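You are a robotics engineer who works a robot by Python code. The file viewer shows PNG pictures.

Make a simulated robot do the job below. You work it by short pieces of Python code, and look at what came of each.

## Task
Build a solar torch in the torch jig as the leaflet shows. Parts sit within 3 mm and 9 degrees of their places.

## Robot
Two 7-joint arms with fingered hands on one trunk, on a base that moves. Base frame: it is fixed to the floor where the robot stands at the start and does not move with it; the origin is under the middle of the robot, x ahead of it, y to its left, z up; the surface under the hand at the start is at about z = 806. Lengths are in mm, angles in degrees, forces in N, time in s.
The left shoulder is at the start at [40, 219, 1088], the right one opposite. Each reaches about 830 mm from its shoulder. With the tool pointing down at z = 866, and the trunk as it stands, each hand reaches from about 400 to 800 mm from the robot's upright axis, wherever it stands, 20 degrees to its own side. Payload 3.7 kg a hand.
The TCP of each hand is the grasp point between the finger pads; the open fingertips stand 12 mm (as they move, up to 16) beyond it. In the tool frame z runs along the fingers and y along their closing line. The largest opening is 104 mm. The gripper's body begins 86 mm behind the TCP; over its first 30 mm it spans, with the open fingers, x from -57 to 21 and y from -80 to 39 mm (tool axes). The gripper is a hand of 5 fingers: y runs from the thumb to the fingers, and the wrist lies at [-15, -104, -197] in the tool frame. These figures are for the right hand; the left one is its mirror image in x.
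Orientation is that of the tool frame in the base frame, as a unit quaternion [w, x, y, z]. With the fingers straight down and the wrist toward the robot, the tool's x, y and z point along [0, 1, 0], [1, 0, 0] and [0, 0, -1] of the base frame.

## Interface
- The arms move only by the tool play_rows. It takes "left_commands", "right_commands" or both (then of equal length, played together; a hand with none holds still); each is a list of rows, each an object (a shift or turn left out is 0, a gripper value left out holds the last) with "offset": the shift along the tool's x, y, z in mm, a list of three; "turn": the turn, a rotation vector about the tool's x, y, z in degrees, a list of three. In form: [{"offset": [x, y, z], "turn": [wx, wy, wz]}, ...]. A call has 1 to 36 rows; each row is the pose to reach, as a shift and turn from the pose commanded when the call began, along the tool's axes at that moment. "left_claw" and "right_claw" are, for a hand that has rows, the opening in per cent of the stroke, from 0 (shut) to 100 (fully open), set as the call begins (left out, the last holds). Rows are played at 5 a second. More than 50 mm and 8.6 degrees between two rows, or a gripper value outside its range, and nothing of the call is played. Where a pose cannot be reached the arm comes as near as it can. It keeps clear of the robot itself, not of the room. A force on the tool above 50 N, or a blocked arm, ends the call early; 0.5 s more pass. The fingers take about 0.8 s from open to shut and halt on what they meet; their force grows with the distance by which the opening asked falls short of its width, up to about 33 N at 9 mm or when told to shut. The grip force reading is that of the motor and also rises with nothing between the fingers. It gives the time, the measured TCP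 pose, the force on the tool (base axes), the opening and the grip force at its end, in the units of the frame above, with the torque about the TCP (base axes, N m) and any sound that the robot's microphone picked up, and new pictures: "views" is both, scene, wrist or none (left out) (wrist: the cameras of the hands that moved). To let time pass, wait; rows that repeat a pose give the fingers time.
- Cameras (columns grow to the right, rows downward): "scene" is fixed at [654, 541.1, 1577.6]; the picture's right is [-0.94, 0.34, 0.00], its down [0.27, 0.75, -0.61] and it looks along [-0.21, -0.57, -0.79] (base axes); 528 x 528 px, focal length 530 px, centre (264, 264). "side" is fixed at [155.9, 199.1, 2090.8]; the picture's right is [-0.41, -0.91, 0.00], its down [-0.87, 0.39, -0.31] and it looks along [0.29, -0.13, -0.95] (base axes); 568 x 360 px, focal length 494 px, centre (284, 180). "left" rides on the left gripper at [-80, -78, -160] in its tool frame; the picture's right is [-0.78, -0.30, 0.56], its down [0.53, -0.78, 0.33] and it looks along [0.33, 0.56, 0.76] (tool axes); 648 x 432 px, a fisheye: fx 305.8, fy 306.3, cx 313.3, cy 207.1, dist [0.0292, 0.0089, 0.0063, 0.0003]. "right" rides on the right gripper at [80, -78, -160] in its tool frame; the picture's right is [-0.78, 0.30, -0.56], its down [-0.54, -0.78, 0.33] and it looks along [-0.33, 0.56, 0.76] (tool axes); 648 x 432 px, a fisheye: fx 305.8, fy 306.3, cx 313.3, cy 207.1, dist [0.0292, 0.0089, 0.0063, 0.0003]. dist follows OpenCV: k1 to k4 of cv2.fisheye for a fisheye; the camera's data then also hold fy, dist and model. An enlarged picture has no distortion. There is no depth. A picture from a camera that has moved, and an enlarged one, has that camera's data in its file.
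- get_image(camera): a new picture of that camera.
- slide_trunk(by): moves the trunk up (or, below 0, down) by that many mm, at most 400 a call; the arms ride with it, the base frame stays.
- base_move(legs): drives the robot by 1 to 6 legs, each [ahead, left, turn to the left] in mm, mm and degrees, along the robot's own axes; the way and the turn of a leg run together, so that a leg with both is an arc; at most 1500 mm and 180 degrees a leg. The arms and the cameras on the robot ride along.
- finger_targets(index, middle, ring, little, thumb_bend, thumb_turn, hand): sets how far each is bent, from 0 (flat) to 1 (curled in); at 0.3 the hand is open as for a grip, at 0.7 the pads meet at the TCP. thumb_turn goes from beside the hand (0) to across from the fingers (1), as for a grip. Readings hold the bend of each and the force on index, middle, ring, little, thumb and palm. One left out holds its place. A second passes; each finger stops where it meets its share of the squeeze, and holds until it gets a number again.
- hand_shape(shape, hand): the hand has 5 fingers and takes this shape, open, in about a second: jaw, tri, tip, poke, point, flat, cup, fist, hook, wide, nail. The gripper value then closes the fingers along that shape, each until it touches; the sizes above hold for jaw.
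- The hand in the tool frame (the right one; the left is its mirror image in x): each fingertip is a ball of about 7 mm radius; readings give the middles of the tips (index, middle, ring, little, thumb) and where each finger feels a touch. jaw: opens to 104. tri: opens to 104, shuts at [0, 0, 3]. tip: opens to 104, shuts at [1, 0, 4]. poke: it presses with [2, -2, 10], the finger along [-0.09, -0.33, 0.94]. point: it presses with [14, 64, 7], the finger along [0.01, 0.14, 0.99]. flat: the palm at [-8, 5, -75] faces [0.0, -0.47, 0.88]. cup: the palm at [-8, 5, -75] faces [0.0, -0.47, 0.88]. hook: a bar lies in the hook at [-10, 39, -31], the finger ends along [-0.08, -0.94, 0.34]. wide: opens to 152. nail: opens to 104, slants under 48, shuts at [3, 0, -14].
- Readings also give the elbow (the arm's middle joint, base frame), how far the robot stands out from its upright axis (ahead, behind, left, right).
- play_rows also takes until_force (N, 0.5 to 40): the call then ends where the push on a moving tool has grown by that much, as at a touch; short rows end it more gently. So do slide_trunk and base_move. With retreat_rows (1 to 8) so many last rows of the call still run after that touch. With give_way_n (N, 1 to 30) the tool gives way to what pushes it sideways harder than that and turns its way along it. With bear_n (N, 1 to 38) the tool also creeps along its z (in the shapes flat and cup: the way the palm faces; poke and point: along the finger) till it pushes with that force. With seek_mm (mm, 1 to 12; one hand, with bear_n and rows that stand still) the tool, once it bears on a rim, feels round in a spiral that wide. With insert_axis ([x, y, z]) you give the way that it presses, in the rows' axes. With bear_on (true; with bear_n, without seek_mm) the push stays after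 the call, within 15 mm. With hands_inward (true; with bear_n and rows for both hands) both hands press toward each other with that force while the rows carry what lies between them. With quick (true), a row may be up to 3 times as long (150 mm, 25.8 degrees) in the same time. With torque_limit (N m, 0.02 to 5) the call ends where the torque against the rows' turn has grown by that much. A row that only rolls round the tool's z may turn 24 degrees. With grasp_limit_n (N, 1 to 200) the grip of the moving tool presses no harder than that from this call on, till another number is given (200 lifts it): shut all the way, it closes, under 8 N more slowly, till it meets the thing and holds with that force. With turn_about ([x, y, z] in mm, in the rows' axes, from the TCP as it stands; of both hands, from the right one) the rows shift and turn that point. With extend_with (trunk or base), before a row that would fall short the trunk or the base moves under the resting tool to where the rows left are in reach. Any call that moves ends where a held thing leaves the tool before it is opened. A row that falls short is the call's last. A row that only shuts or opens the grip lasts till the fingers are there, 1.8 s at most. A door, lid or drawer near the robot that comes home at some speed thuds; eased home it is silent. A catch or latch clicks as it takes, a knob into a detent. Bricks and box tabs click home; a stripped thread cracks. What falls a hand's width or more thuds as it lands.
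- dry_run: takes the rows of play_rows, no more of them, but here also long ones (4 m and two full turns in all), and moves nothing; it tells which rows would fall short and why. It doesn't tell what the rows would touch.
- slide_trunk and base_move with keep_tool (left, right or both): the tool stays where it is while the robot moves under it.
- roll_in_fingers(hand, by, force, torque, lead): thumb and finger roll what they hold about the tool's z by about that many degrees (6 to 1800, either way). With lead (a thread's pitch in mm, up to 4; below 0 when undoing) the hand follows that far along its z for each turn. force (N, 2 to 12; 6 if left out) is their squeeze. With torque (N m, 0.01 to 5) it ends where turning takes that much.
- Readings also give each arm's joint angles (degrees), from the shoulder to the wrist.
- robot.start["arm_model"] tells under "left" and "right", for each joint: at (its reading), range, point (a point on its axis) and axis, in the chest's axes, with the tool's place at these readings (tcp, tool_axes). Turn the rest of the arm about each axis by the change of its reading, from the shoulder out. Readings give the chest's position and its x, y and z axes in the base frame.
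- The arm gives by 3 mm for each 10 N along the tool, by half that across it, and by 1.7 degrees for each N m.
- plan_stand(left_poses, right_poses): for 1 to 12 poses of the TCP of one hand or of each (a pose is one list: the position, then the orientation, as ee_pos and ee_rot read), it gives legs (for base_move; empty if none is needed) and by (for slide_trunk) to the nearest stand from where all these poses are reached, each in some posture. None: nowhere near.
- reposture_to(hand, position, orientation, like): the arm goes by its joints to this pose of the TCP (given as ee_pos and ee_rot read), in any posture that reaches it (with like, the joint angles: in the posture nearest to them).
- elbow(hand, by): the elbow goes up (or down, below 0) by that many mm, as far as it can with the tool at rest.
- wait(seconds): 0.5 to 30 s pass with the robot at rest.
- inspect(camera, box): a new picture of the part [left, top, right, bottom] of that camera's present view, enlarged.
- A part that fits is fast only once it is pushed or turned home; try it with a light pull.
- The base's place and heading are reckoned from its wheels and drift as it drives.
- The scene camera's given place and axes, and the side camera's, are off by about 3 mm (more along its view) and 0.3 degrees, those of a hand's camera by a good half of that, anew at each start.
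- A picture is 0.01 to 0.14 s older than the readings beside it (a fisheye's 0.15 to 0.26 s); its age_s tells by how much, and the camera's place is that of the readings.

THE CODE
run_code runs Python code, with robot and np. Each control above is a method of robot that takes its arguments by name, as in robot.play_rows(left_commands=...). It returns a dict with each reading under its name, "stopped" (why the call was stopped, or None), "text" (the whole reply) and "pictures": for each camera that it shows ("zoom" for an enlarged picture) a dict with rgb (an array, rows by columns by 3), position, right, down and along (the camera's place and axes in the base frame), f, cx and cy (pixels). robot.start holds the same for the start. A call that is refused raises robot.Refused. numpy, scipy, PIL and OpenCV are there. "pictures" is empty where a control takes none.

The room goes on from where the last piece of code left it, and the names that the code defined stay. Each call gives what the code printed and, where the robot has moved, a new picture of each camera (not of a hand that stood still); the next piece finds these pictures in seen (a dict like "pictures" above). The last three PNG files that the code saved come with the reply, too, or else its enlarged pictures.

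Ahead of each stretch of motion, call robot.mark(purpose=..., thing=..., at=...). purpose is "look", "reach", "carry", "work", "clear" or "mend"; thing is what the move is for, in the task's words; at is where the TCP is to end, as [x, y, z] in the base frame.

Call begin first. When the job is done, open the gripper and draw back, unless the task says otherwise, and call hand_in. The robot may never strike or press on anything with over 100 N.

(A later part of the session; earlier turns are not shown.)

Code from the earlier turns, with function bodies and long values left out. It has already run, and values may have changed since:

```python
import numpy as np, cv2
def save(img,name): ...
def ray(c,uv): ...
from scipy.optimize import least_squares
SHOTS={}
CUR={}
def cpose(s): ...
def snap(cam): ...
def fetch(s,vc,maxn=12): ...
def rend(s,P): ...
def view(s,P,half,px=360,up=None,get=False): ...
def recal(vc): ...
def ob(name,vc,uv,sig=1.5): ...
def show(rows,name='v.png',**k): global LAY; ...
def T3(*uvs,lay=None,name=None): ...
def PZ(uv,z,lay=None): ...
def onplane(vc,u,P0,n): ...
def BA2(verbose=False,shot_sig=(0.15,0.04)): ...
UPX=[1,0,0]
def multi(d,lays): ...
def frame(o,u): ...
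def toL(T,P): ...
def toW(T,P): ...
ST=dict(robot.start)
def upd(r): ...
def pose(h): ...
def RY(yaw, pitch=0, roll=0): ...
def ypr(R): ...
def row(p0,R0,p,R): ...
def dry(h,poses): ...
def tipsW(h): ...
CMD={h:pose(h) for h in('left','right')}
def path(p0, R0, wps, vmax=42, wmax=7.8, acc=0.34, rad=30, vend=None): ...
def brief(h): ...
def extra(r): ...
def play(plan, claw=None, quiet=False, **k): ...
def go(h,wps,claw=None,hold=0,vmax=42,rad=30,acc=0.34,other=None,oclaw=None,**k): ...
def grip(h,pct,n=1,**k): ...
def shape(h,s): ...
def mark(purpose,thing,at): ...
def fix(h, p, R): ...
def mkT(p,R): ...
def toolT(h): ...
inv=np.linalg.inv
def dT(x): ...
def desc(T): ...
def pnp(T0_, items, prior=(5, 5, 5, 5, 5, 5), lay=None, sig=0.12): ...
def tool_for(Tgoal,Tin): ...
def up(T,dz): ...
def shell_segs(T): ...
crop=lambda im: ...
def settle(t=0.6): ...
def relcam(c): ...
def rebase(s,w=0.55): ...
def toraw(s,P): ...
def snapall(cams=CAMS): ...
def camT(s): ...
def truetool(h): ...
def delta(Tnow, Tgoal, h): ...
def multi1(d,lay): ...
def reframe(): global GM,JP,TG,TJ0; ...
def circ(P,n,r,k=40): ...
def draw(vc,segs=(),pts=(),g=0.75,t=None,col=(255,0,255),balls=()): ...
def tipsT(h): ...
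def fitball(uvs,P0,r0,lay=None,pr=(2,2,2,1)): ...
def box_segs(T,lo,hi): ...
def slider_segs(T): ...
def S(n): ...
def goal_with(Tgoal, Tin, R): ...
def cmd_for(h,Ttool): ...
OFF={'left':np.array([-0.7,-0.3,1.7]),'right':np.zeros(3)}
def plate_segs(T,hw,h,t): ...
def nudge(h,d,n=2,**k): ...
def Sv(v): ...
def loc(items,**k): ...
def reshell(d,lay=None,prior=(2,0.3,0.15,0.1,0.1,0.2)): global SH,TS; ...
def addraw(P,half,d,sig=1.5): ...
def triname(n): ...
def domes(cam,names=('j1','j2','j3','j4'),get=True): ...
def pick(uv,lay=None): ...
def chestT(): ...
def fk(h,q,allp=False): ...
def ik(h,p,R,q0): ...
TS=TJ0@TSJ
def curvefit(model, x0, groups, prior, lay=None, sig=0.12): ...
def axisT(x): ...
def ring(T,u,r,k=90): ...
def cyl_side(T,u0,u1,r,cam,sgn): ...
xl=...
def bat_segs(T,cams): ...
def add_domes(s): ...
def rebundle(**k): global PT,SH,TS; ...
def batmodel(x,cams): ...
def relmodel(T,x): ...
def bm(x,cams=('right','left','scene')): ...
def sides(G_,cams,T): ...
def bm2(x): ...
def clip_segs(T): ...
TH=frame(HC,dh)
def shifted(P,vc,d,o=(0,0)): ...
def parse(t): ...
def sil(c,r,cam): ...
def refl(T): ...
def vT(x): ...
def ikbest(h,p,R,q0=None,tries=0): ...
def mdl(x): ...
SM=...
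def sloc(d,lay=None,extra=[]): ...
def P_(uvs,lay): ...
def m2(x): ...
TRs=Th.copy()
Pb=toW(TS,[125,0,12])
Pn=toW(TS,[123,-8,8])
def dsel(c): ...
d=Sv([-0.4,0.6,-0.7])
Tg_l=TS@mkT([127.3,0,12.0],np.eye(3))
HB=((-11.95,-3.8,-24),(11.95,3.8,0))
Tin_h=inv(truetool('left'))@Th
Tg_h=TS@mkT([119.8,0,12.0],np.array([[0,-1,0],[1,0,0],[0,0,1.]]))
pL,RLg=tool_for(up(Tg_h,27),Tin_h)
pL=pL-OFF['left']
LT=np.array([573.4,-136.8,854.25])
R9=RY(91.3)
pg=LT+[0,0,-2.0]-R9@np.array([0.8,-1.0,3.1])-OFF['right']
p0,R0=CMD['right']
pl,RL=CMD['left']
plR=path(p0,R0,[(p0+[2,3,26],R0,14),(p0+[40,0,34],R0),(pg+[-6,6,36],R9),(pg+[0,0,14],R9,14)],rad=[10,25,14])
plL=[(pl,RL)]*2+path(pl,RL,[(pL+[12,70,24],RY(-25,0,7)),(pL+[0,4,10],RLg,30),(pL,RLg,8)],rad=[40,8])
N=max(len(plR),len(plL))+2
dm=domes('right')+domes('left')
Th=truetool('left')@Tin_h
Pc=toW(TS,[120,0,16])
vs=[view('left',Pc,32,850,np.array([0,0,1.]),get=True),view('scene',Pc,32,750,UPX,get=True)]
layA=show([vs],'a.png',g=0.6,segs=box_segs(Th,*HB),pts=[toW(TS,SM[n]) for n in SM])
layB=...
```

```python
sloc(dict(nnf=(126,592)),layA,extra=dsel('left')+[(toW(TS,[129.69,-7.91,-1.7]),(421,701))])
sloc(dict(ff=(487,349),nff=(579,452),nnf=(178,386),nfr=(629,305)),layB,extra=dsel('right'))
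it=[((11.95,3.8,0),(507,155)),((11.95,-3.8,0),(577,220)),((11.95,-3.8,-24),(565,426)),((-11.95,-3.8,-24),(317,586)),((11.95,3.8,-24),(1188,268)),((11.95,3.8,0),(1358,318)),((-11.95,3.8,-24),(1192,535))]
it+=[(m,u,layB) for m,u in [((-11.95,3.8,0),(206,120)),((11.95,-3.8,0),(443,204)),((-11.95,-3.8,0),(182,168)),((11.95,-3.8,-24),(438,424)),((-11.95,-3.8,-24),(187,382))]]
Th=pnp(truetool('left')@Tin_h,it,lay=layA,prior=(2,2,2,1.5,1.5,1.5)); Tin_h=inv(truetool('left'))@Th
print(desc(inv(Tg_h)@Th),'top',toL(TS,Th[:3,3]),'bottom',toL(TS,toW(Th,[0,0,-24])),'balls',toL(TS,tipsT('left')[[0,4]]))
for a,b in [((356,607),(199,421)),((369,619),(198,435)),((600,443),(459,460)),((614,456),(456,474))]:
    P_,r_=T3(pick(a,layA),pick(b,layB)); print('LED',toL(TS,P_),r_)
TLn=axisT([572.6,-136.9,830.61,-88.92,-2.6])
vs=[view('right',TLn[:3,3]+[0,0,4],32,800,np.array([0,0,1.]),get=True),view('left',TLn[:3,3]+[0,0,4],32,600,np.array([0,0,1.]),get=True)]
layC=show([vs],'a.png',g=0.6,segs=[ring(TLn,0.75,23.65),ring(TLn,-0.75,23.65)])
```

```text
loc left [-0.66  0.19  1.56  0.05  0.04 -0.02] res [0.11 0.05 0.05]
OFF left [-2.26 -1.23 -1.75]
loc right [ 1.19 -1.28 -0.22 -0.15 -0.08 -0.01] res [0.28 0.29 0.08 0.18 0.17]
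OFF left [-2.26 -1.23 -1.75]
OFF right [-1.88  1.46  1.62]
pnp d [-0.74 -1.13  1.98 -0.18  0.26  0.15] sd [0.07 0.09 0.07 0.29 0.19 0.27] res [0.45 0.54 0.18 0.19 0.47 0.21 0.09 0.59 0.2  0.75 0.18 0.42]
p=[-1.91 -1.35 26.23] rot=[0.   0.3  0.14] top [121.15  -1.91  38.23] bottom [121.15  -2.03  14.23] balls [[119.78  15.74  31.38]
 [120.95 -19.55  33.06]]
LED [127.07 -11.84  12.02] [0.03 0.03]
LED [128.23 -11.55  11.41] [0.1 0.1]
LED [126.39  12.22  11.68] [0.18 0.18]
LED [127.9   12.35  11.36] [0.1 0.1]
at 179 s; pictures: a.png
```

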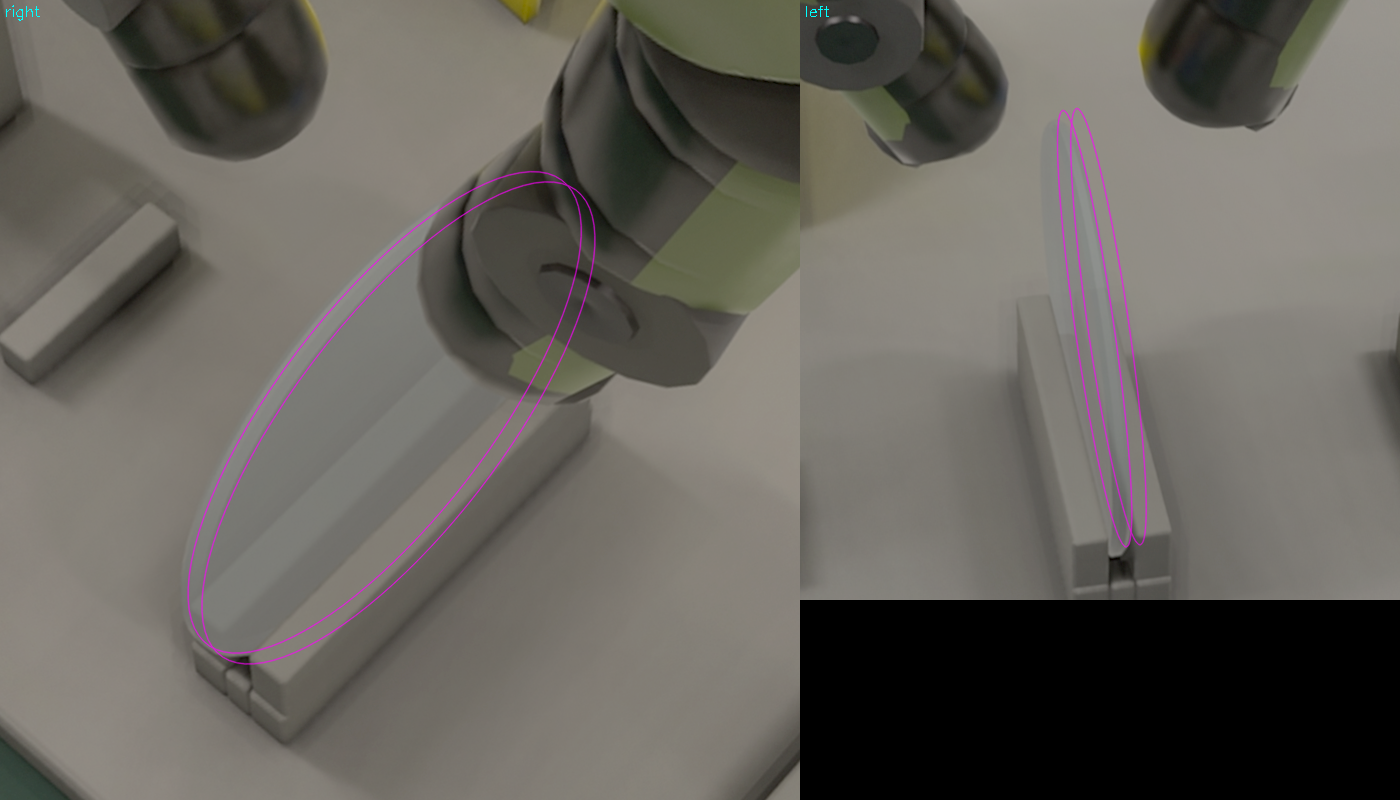

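```python
src='''
def jfit(objs,items,sig=0.12,cprior=(0.7,0.7,0.7,0.08,0.08,0.08)):
    # objs: {name:(T0,prior6)}; items: (name or None, point, (vc,uv)); hand shots in the items get their offsets solved too
    O=[(n,np.array(m,float),vc['shot']['id'],ray(vc,u)@vc['R0']) for n,m,(vc,u) in items]
    sh=sorted({o[2] for o in O if SHOTS[o[2]]['cam'] in('left','right')}); on=list(objs); k=6*len(sh)
    def e(x):
        for i,s in enumerate(sh): SHOTS[s]['d']=x[6*i:6*i+6].copy()
        T={n:objs[n][0]@dT(x[k+6*i:k+6*i+6]) for i,n in enumerate(on)}; T[None]=np.eye(4); C={s:cpose(SHOTS[s]) for s in {o[2] for o in O}}
        return np.array([np.cross(toW(T[n],m)-C[s][0],C[s][1]@d) for n,m,s,d in O]),T
    pr=np.r_[np.tile(cprior,len(sh)),np.ravel([objs[n][1] for n in on])]
    so=least_squares(lambda x:np.r_[e(x)[0].ravel()/sig,x/pr],np.zeros(len(pr)),loss='soft_l1',f_scale=2)
    r,T=e(so.x); sd=np.sqrt(np.diag(np.linalg.pinv(so.jac.T@so.jac)))
    for i,s in enumerate(sh): print(' shot',SHOTS[s]['cam'],so.x[6*i:6*i+6])
    for i,n in enumerate(on): print(' ',n,'d',so.x[k+6*i:k+6*i+6],'sd',sd[k+6*i:k+6*i+6])
    print(' res',np.linalg.norm(r,axis=1))
    for s in sh:
        h=SHOTS[s]['cam']
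        if CUR[h]['id']==s: OFF[h]=truetool(h)[:3,3]-CMD[h][0]
    return T
def I_(name,lst,lay): return [(name,m,pick(u,lay)) for m,u in lst]
def IS(d,lay): return [(None,toW(TS,SM[n]),pick(u,lay)) for n,u in d.items()]
def ID(dm): return [(None,P,pk) for P,pk in dm]
'''
open('lib9.py','w').write(src); exec(src)
items=ID(dm)+IS(dict(nnf=(126,592)),layA)+[(None,toW(TS,[129.69,-7.91,-1.7]),pick((421,701),layA))]+IS(dict(ff=(487,349),nff=(579,452),nnf=(178,386),nfr=(629,305)),layB)
items+=I_('h',[x[:2] for x in it[:7]],layA)+I_('h',[x[:2] for x in it[7:]],layB)
items+=I_('l',[((-0.8,-12,0),(356,607)),((0.8,-12,0),(369,619)),((-0.8,12,0),(600,443)),((0.8,12,0),(614,456)),((-0.8,12,0),(1260,212))],layA)+I_('l',[((-0.8,-12,0),(199,421)),((0.8,-12,0),(198,435)),((-0.8,12,0),(459,460)),((0.8,12,0),(456,474))],layB)
T=jfit({'h':(Th,(2,2,2,1.5,1.5,1.5)),'l':(Tg_l,(0.7,0.7,0.7,1,2,2))},items)
Th=T['h']; Tin_h=inv(truetool('left'))@Th
print(desc(inv(Tg_h)@Th),'top',toL(TS,Th[:3,3]),'bottom',toL(TS,toW(Th,[0,0,-24])),'balls',toL(TS,tipsT('left')[[0,4]]),desc(inv(TS)@T['l']),OFF)
save(np.zeros((8,8,3),np.uint8),'v.png')
```

```text
shot left [-1.16  0.09  0.07  0.14  0.12 -0.06]
 shot right [ 0.95 -0.76 -1.07 -0.13 -0.   -0.01]
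  h d [-0.04 -0.03  0.07 -0.13 -0.12 -0.09] sd [0.08 0.1  0.08 0.28 0.18 0.27]
  l d [ 0.47  0.28 -0.03  0.16  1.17  0.63] sd [0.1  0.07 0.12 0.44 1.97 0.38]
 res [0.4  0.25 0.1  0.16 0.17 0.39 0.18 0.19 0.14 0.25 0.09 0.24 0.42 0.16 0.09 0.38 0.16 0.56 0.13 0.21 0.06 0.23 0.11 0.09 0.23 0.35 0.26 0.1  0.16]
p=[-1.95 -1.38 26.3 ] rot=[-0.13  0.17  0.05] top [121.18  -1.95  38.3 ] bottom [121.23  -2.02  14.3 ] balls [[120.49  15.33  32.67]
 [121.63 -19.96  34.33]] p=[127.77   0.28  11.97] rot=[0.16 1.17 0.63] {'left': array([-2.66, -1.93, -0.47]), 'right': array([-1.9 ,  0.67,  2.11])}
at 179 s; pictures: v.png
```

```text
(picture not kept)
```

```python
G=[[(183,570),(200,480),(260,375),(340,285),(420,222),(1041,160),(1050,280),(1110,545)],[(1088,210),(1115,370),(1131,520)]]
x=curvefit(lambda x:[ring(axisT(x),-0.75,23.65),ring(axisT(x),0.75,23.65)],[572.6,-136.9,830.61,-88.92,-2.6],G,(1,1,0.15,1,1),lay=layC)
TLn=axisT(x); top=toW(TLn,[0,0,23.65]); print(top,toL(truetool('right'),top),desc(truetool('right')))
tw=tipsT('right')
vs=[view('right',TLn[:3,3]+[0,0,4],32,700,np.array([0,0,1.])),view('left',TLn[:3,3]+[0,0,14],36,700,np.array([0,0,1.]),get=True)]
show([vs],'a.png',g=0.6,segs=[ring(TLn,0.75,23.65),ring(TLn,-0.75,23.65)],balls=[(tw[0],7),(tw[4],8.1)]);
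```

```text
fit [ 573.15 -136.22  830.44  -88.63   -3.13] sd [0.19 0.07 0.17 0.18 0.26] res [-0.09  0.37  0.1  -0.5  -1.14 -0.   -0.3   0.39  0.1   0.18 -0.01]
[ 573.12 -134.93  854.05] [-0.61  1.14 16.41] p=[ 572.47 -136.12  870.46] rot=[ -1.54 179.81   0.19]
at 179 s; pictures: a.png
```

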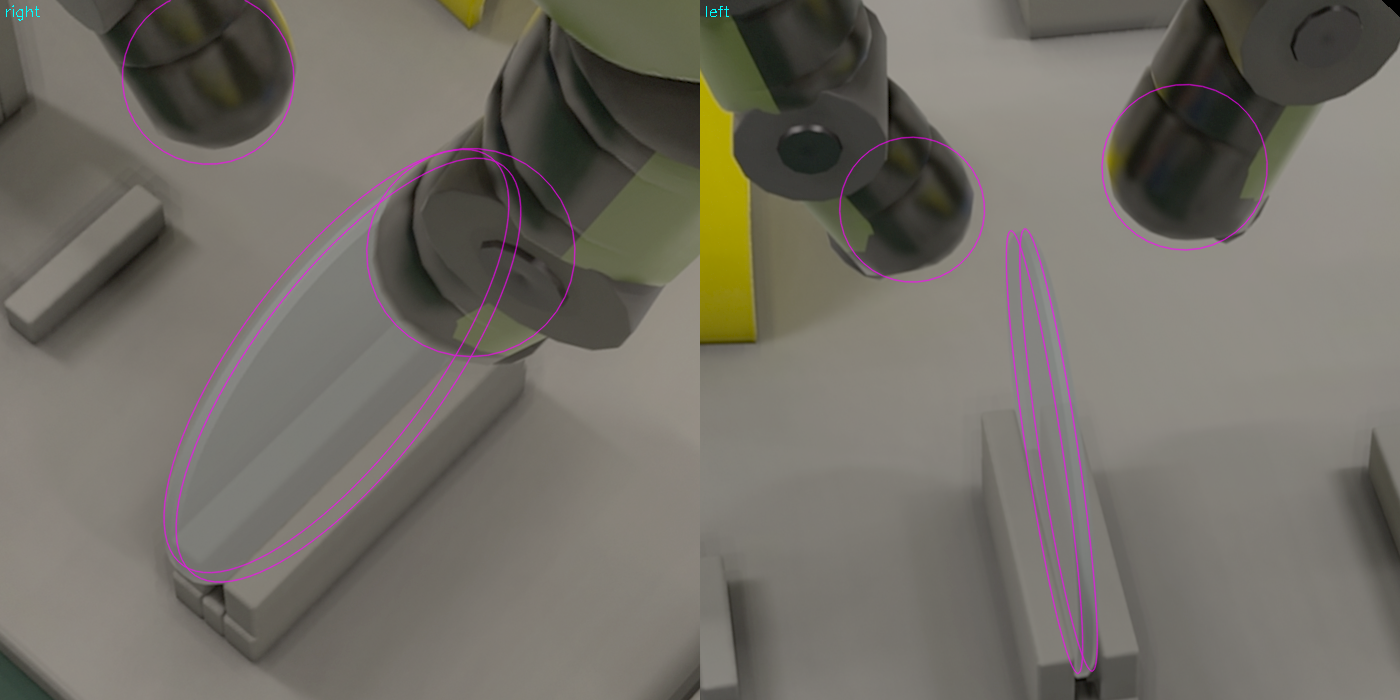

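```python
pl,RL=CMD['left']; dl=Sv([-1.35,2.0,-14.0])
p0,R0=CMD['right']; R1=RY(86.0,-2.7)
PP=np.array([0.9,-0.7,1.0])
now=np.array([572.5,-136.1,868.9]); top=np.array([573.1,-134.95,854.2])
p1=p0+(top-R1@PP-now)+[0,0,0.4]; print(p1-p0)
mark('carry','heat sink',pl+dl)
r=go('left',[(pl+np.r_[dl[:2],-3],RL,3),(pl+dl,RL,6)],rad=1.5,hold=2,other=[(p1,R1,5)])
snapall()
dm=domes('right')+domes('left')
Th=truetool('left')@Tin_h; Pc=toW(TS,[120,0,10])
vs=[view('left',Pc,28,850,np.array([0,0,1.]),get=True),view('scene',Pc,28,750,UPX,get=True)]
layA=show([vs],'a.png',g=0.6,pts=[toW(TS,SM[n]) for n in SM])
tw=tipsT('right')
layB=show([[view('right',Pc,28,700,np.array([0,0,1.]),get=True),view('left',top,22,500,np.array([0,0,1.]),get=True)]],'b.png',g=0.6,pts=[toW(TS,SM[n]) for n in SM]+[top],balls=[(tw[0],7),(tw[4],8.1)])
```

```text
[  1.54   1.74 -13.27]
left p=[433.7  -1.3 866.3] ypr=[ 1.87 -0.04  7.38] F=[-0.2  0.1  0.4] gap=21.0 grip=5.6 ff=[5.0, 0.1, 0.1, 0.1, 5.0, 0.1] err [-1.72 -0.62 -0.32]
right p=[ 574.8 -134.8  855.9] ypr=[85.88 -2.99 -0.35] F=[ 0.  -0.2  0.1] gap=13.3 grip=0.0 ff=[0.0, 0.0, 0.1, 0.0, 0.0, 0.0] err [-1.12  0.24  0.82]
  t 179.9 stopped: None | left_mean force: [-0.32, 0.09, -0.2] | left_touch: [[-0.6, 13.0, 4.2], -, -, -, [-0.2, -10.8, 3.8]] | right_mean force: [0.24, -0.48, 0.08] | left joints allow a turn about the tool's z of: [240.0, -100.0] | right joints allow a turn about the tool's z of: [210.0, -40.0]
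right domes []
left domes [('j3', [-0.8, 0.56])]
at 180 s; pictures: scene, right, left, side, a.png, b.png
```

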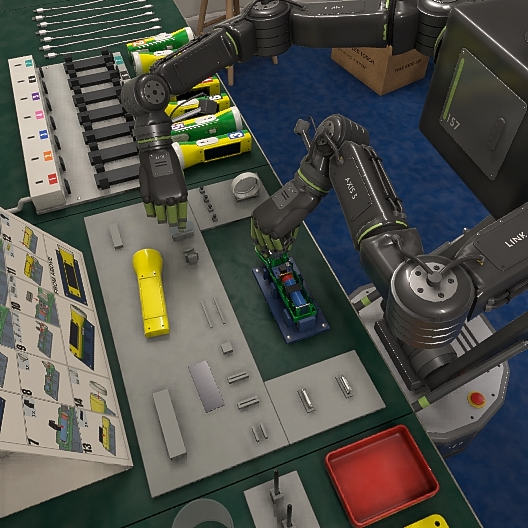

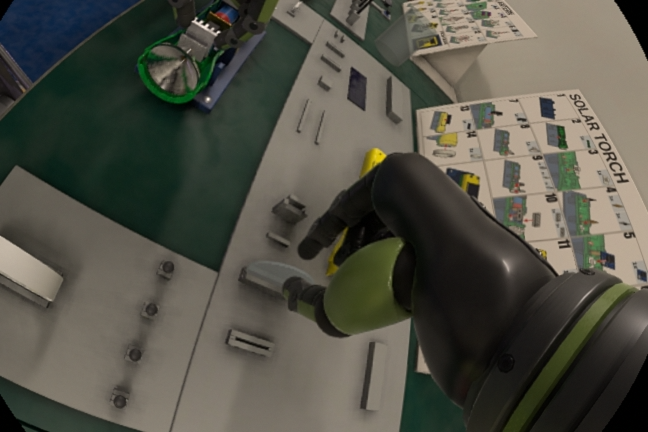

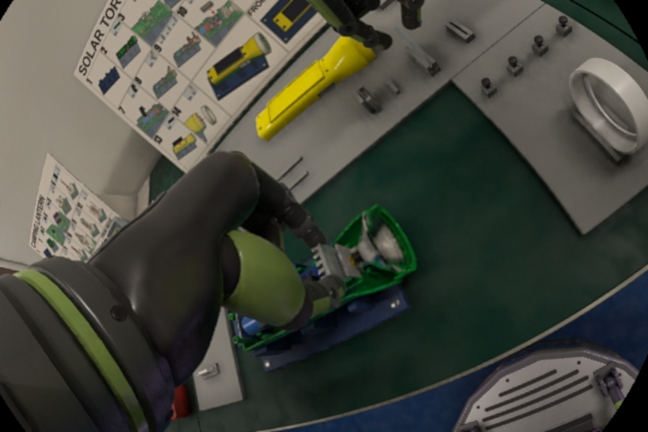

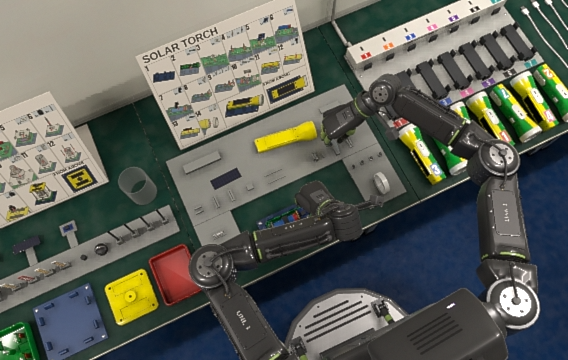

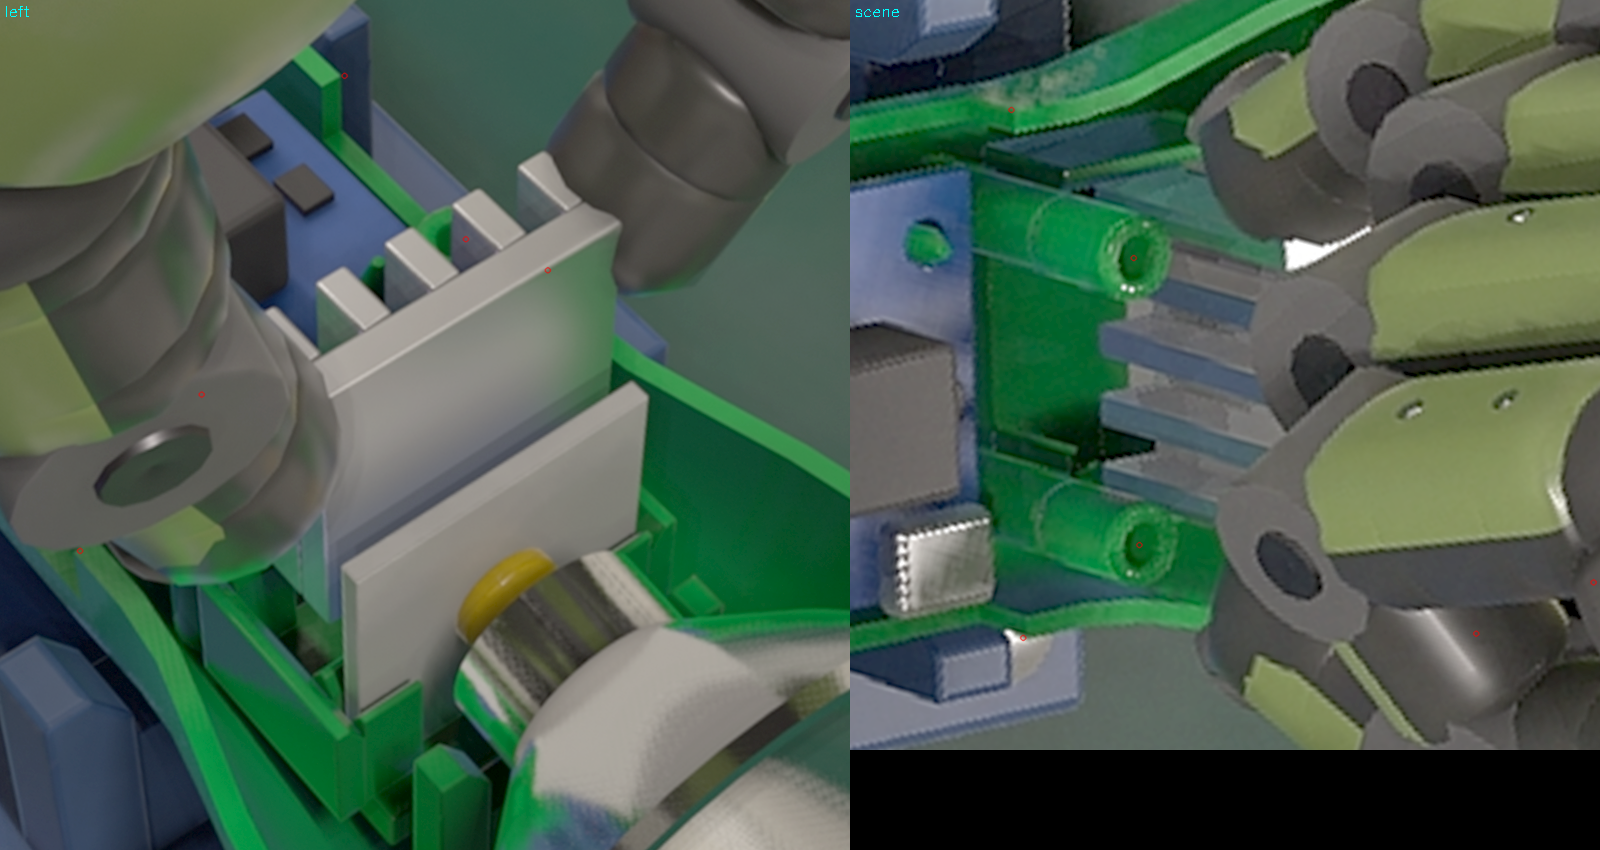

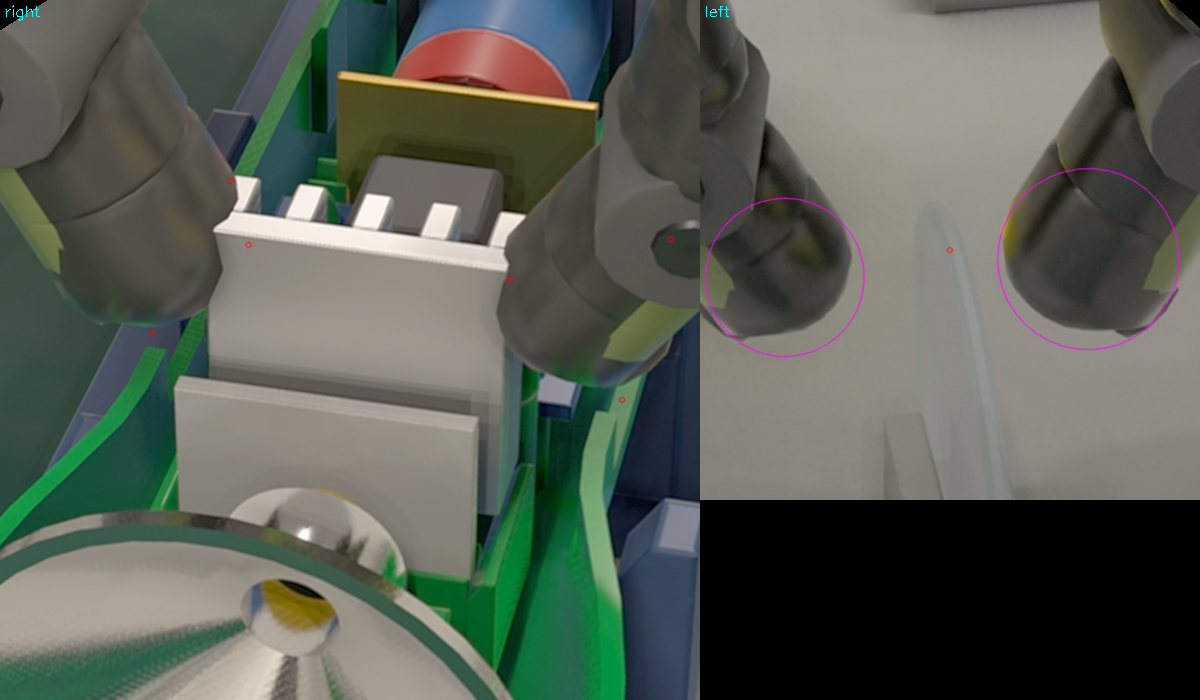

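```python
TLs=T['l'].copy()
items=ID(dm)+IS(dict(nfr=(339,74)),layA)+[(None,toW(TS,[129.69,-7.91,-1.7]),pick((420,682),layA))]+IS(dict(nff=(616,414),nnf=(146,349)),layB)
items+=I_('h',[((11.95,3.8,0),(545,151)),((11.95,-3.8,0),(620,224)),((-11.95,-3.8,-24),(334,622)),((11.95,3.8,0),(1286,241))],layA)+I_('h',[((-11.95,-3.8,0),(213,231)),((11.95,-3.8,0),(508,272)),((11.95,-3.8,-24),(498,516))],layB)
items+=I_('l',[((-0.8,-12,0),(341,565)),((0.8,-12,0),(355,578)),((-0.8,12,0),(633,381)),((0.8,12,0),(648,396))],layA)+I_('l',[((-0.8,-12,0),(177,376)),((0.8,-12,0),(175,391)),((-0.8,12,0),(478,417)),((0.8,12,0),(474,431))],layB)
T=jfit({'h':(Th,(2,2,2,0.4,0.4,0.4)),'l':(TLs,(0.12,0.12,0.12,0.3,1,0.3))},items)
Th=T['h']
print(desc(inv(Tg_h)@Th),'top',toL(TS,Th[:3,3]),'bottom',toL(TS,toW(Th,[0,0,-24])),OFF,truetool('right')[:3,3],toL(truetool('right'),top))
save(np.zeros((8,8,3),np.uint8),'v.png')
```

```text
shot left [-0.18  0.2   0.42  0.11  0.1  -0.04]
 shot right [ 0.82 -0.55 -0.69  0.01  0.05  0.05]
  h d [ 0.56  0.08 -0.7   0.01 -0.05  0.12] sd [0.08 0.11 0.11 0.28 0.25 0.3 ]
  l d [-0.03  0.04 -0.05 -0.11  0.14 -0.19] sd [0.09 0.07 0.09 0.24 0.98 0.24]
 res [0.21 0.07 0.31 0.09 0.16 0.1  0.26 0.34 0.1  0.55 0.07 0.21 0.02 0.27 0.09 0.06 0.17 0.22 0.08 0.07]
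p=[ 1.75  0.29 11.59] rot=[0.03 0.14 0.23] top [119.51   1.75  23.59] bottom [119.5    1.69  -0.41] {'left': array([-1.17, -1.66, -0.88]), 'right': array([-0.61,  0.88,  1.67])} [ 575.32 -134.17  856.75] [ 2.16 -1.08  2.49]
at 180 s; pictures: v.png
```

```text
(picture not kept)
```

```python
pl,RL=CMD['left']; dl=Sv([0.2,-1.6,0]); p0,R0=CMD['right']; p1=p0+[-1.1,-0.2,-0.8]
mark('carry','heat sink',pl+dl+[0,0,-11])
rows=[(pl+dl,RL),(pl+dl+[0,0,-0.3],RL)]+[(pl+dl+[0,0,-z],RL) for z in (1.5,3,5,7.5,9.5,11,11)]
r=play({'left':rows,'right':[(p1,R0)]},until_force=2.5)
snapall(['left','right'])
dm=domes('left')
Th=truetool('left')@Tin_h; Pc=toW(TS,[120,0,6])
layA=show([[view('left',Pc,28,750,np.array([0,0,1.]),get=True),view('right',Pc,28,750,np.array([0,0,1.]),get=True)]],'a.png',g=0.6,segs=box_segs(Tg_h,*HB)+box_segs(TLs,(-0.8,-12,-24),(0.8,12,0)))
```

```text
left p=[433.3  -2.2 862.9] ypr=[ 1.87 -0.04  7.38] F=[-0.7  0.  -1.6] gap=21.2 grip=6.1 ff=[5.5, 0.0, 0.1, 0.0, 5.5, 0.0] err [-0.53 -1.28  7.29]
right p=[ 573.9 -132.2  855.5] ypr=[85.99 -2.87 -0.13] F=[ 0.   0.4 -0.1] gap=13.3 grip=0.0 ff=[0.0, 0.0, 0.1, 0.0, 0.0, 0.1] err [-0.92  3.04  1.22]
  t 181.8 stopped: stopped in row 7 (left hand): the force on the tool changed by as much as was asked; the commanded pose now lies on the row's line, as far along as the tool got | left_touch: [[0.1, 13.4, 3.4], -, -, -, [0.6, -11.1, 2.6]] | left joints allow a turn about the tool's z of: [240.0, -90.0] | right joints allow a turn about the tool's z of: [210.0, -40.0] | stopped in row 7 (left hand): the force on the tool changed by as much as was asked; the commanded pose now lies on the row's line, as far along as the tool got
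left domes [('j3', [-0.31, 0.44])]
at 182 s; pictures: scene, side, a.png
```

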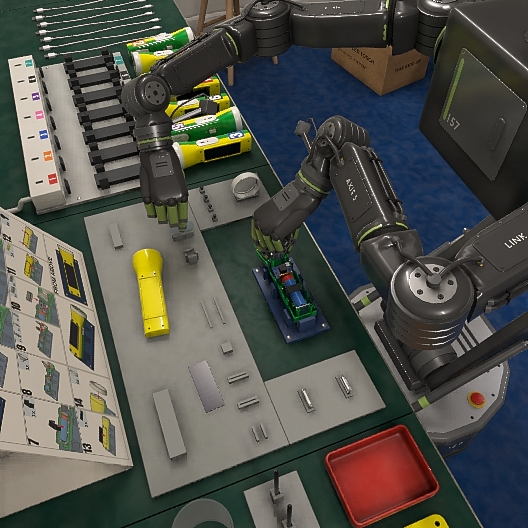

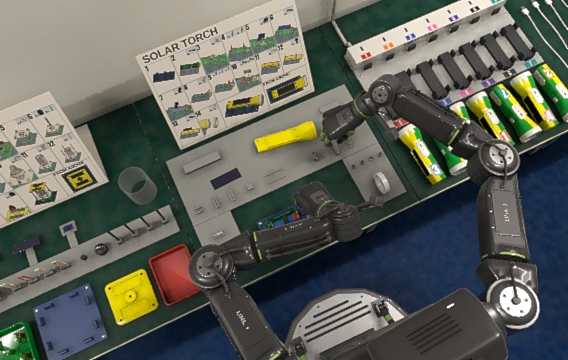

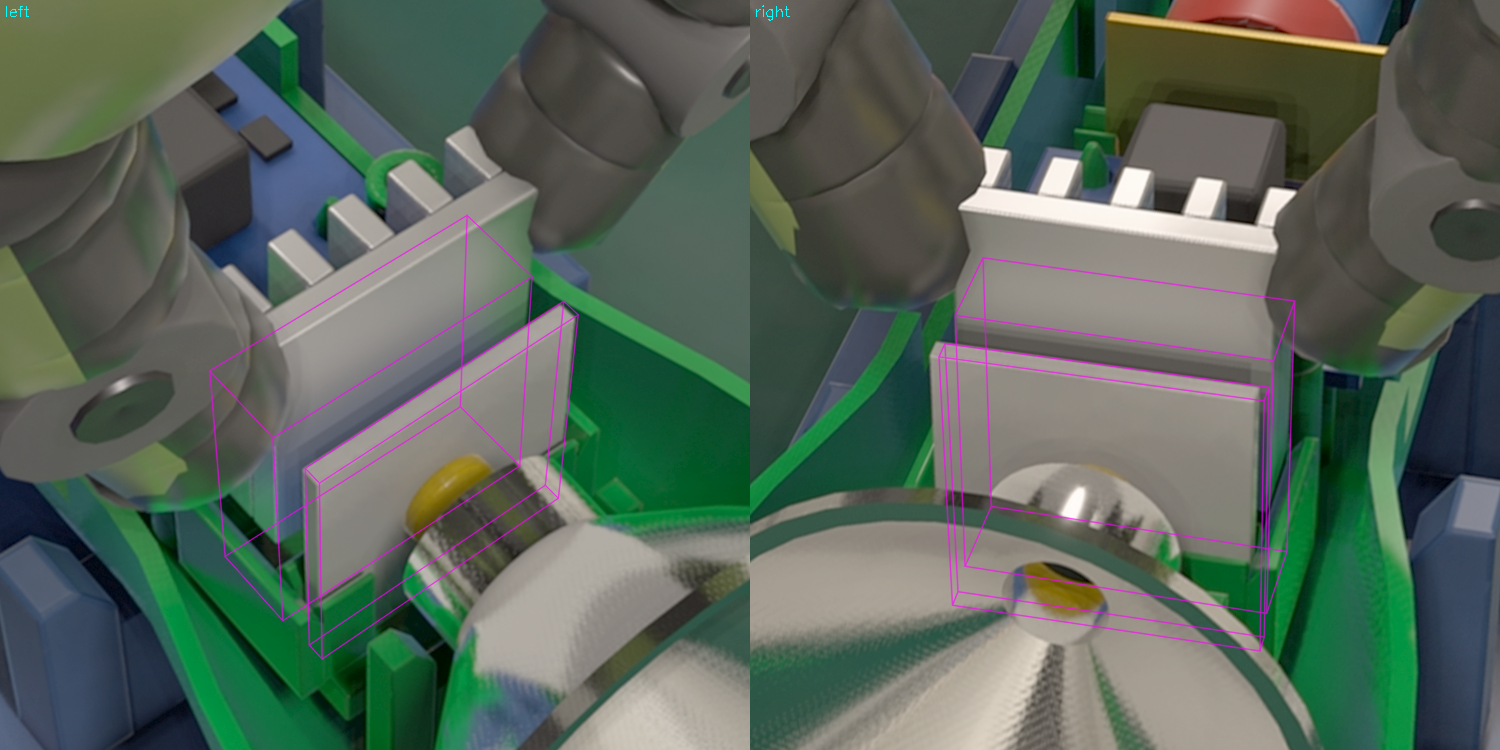

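```python
items=ID(dm)+[(None,toW(TS,[129.69,-7.91,-1.7]),pick((373,573),layA))]+IS(dict(nfr=(298,41),nnf=(897,312),nff=(1429,364)),layA)
items+=I_('h',[((11.95,3.8,0),(471,126)),((11.95,-3.8,0),(538,191)),((-11.95,-3.8,-24),(279,545)),((-11.95,-3.8,0),(959,208)),((11.95,-3.8,0),(1279,253)),((11.95,-3.8,-24),(1270,513))],layA)
items+=I_('l',[((-0.8,-12,0),(303,468)),((0.8,-12,0),(318,482)),((-0.8,12,0),(564,303)),((0.8,12,0),(578,317)),((-0.8,-12,0),(934,342)),((0.8,-12,0),(930,355)),((-0.8,12,0),(1261,388)),((0.8,12,0),(1257,402))],layA)
T=jfit({'h':(Th,(2,2,2,1.5,1.5,1.5)),'l':(TLs,(0.12,0.12,0.12,0.3,1,0.3))},items)
Th=T['h']
print(desc(inv(Tg_h)@Th),'top',toL(TS,Th[:3,3]),'bottom',toL(TS,toW(Th,[[-11.95,3.8,-24],[11.95,3.8,-24],[11.95,-3.8,-24],[-11.95,-3.8,-24]])),OFF,'balls',toL(TS,tipsT('left')[[0,4]]),truetool('right')[:3,3],toL(truetool('right'),top))
snapall(['scene'])
show([[view('left',toW(TS,[120,-12,-1]),12,600,np.array([0,0,1.]),get=True),view('right',toW(TS,[120,12,-1]),12,600,np.array([0,0,1.]),get=True),view('scene',toW(TS,[116,0,0]),20,600,UPX,get=True)]],'a.png',g=0.5);
```

```text
shot left [-0.17  0.41  0.08  0.13  0.02 -0.02]
 shot right [-0.08 -0.51  1.29 -0.04  0.    0.03]
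  h d [ 0.38 -0.11  0.01  0.66  0.22  0.1 ] sd [0.12 0.2  0.18 0.44 0.38 0.53]
  l d [-0.02  0.01 -0.02 -0.22  0.   -0.25] sd [0.09 0.09 0.1  0.25 0.98 0.24]
 res [0.21 0.17 0.53 0.45 1.94 0.02 0.19 0.14 0.37 0.11 0.19 0.12 0.14 0.06 0.02 0.16 0.03 0.07 0.11]
p=[0.72 0.61 9.08] rot=[0.7  0.47 0.22] top [119.19   0.72  21.08] bottom [[115.14 -11.44  -2.78]
 [115.05  12.46  -2.97]
 [122.65  12.49  -3.06]
 [122.74 -11.41  -2.87]] {'left': array([-0.11,  0.47, -0.02]), 'right': array([ 0.3 ,  0.04, -0.28])} balls [[118.27  17.77  15.41]
 [119.41 -17.52  17.06]] [ 574.2  -132.16  855.22] [ 0.9  -2.91  0.88]
at 182 s; pictures: a.png
```

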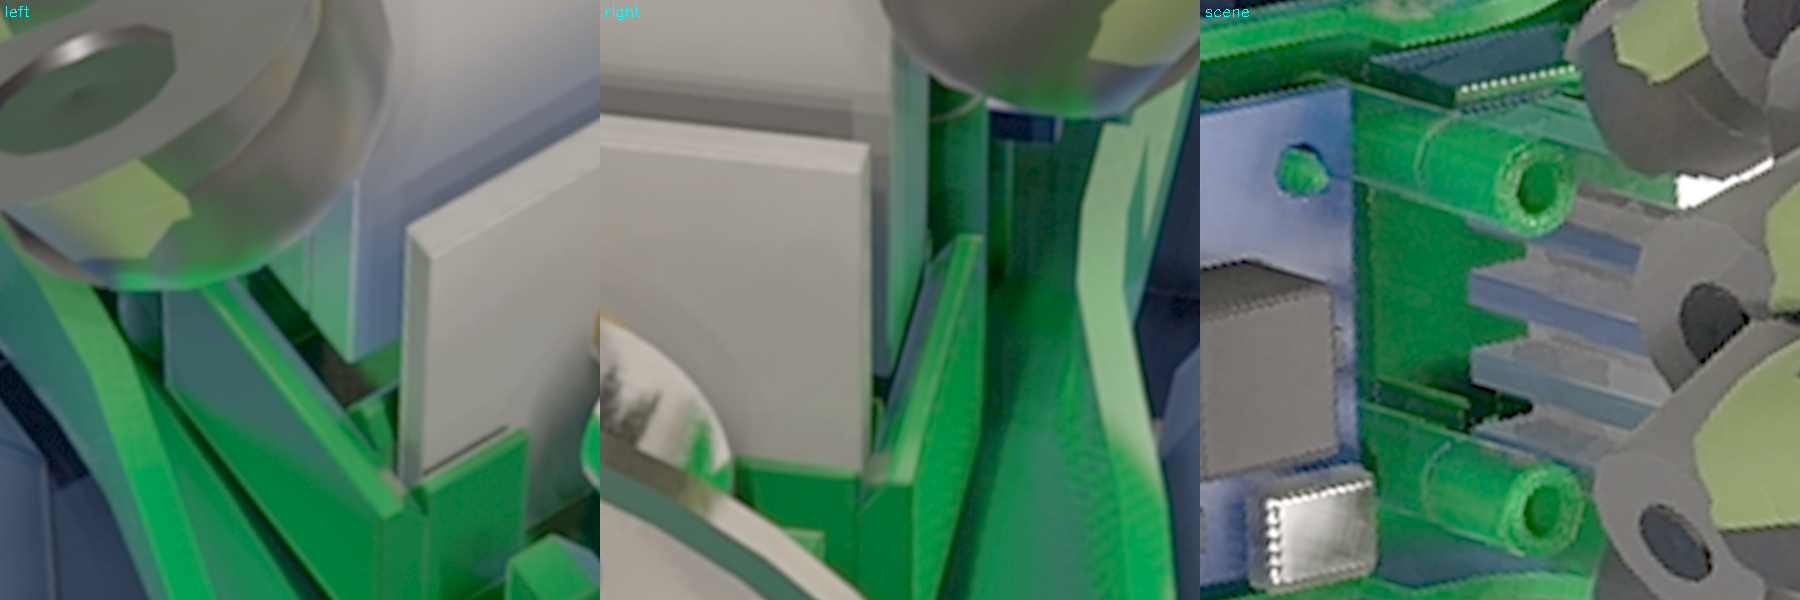

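```python
Tin_h=inv(truetool('left'))@Th
pl,RL=CMD['left']; dl=Sv([0.75,-0.45,0])
mark('carry','heat sink',pl+dl+[0,0,-8.5])
rows=[(pl+dl,RL),(pl+dl,RL)]+[(pl+dl+[0,0,-z],RL) for z in (1.2,3,5,7,8.3,8.3)]
r=play({'left':rows},until_force=4)
snapall(['left','right'])
dm=domes('left')
Th=truetool('left')@Tin_h; Pc=toW(TS,[120,0,6]); print(toL(TS,Th[:3,3]))
layA=show([[view('left',Pc,28,750,np.array([0,0,1.]),get=True),view('right',Pc,28,750,np.array([0,0,1.]),get=True)]],'a.png',g=0.6,segs=box_segs(Tg_h,*HB)+box_segs(TLs,(-0.8,-12,-24),(0.8,12,0)))
```

```text
left p=[432.5  -4.  853.7] ypr=[ 1.87 -0.04  7.38] F=[-0.7  0.1  0.7] gap=21.2 grip=5.9 ff=[5.5, 0.1, 0.0, 0.0, 5.7, 0.0] err [-0.37 -1.04 -0.9 ]
  t 183.6 stopped: None | left_touch: [[-0.6, 14.0, 3.4], -, -, -, [-0.2, -10.9, 3.4]] | left joints allow a turn about the tool's z of: [240.0, -90.0]
left domes [('j3', [0.8, -0.43])]
[121.29   0.05  12.35]
at 184 s; pictures: scene, left, side, a.png
```

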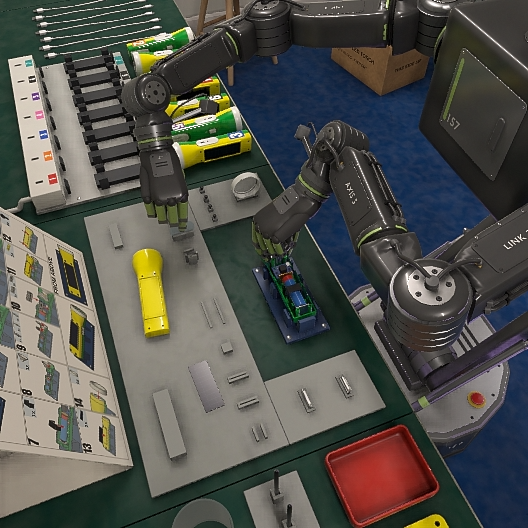

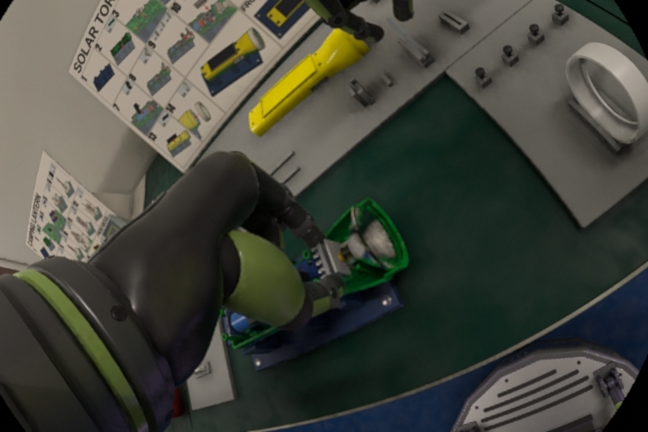

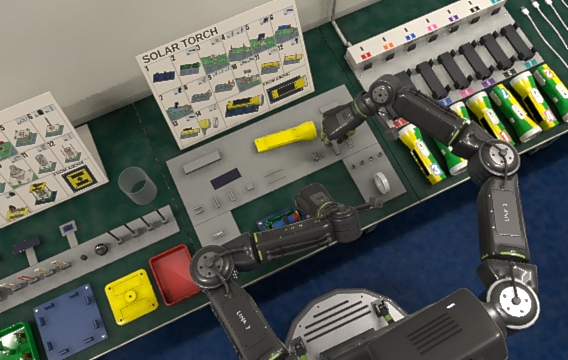

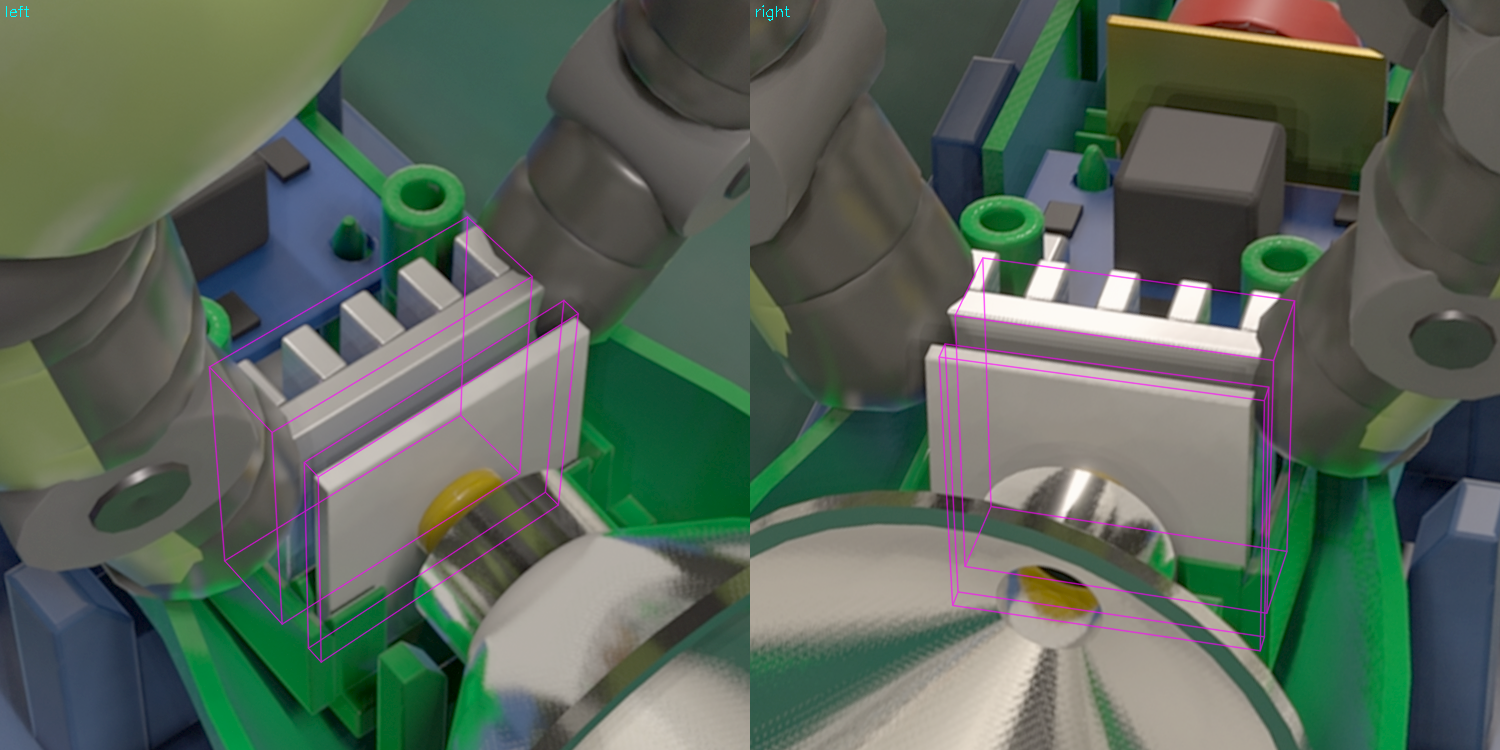

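```python
snapall(['scene','side'])
tw=tipsT('right'); print(desc(truetool('right')),pose('right')[0])
layB=show([[view('left',top,20,600,np.array([0,0,1.]),get=True),view('right',top+[0,0,-12],28,600,np.array([0,0,1.]),get=True)]],'b.png',g=0.6,pts=[top],segs=[ring(TLn,0.75,23.65),ring(TLn,-0.75,23.65)])
PA=np.array([412,245,813.]); PB=np.array([478,245,813.])
layP=show([[view('scene',PA,26,560,UPX,get=True),view('side',PA,26,560,UPX,get=True),view('left',PA,26,560,np.array([0,0,1.]),get=True)],[view('scene',PB,26,560,UPX,get=True),view('side',PB,26,560,UPX,get=True),view('right',PB,26,560,np.array([0,0,1.]),get=True)]],'a.png',g=0.7)
```

```text
p=[ 573.89 -133.51  856.29] rot=[  6.53 179.49   4.5 ] [ 573.8 -132.6  855.7]
at 184 s; pictures: b.png, a.png
```

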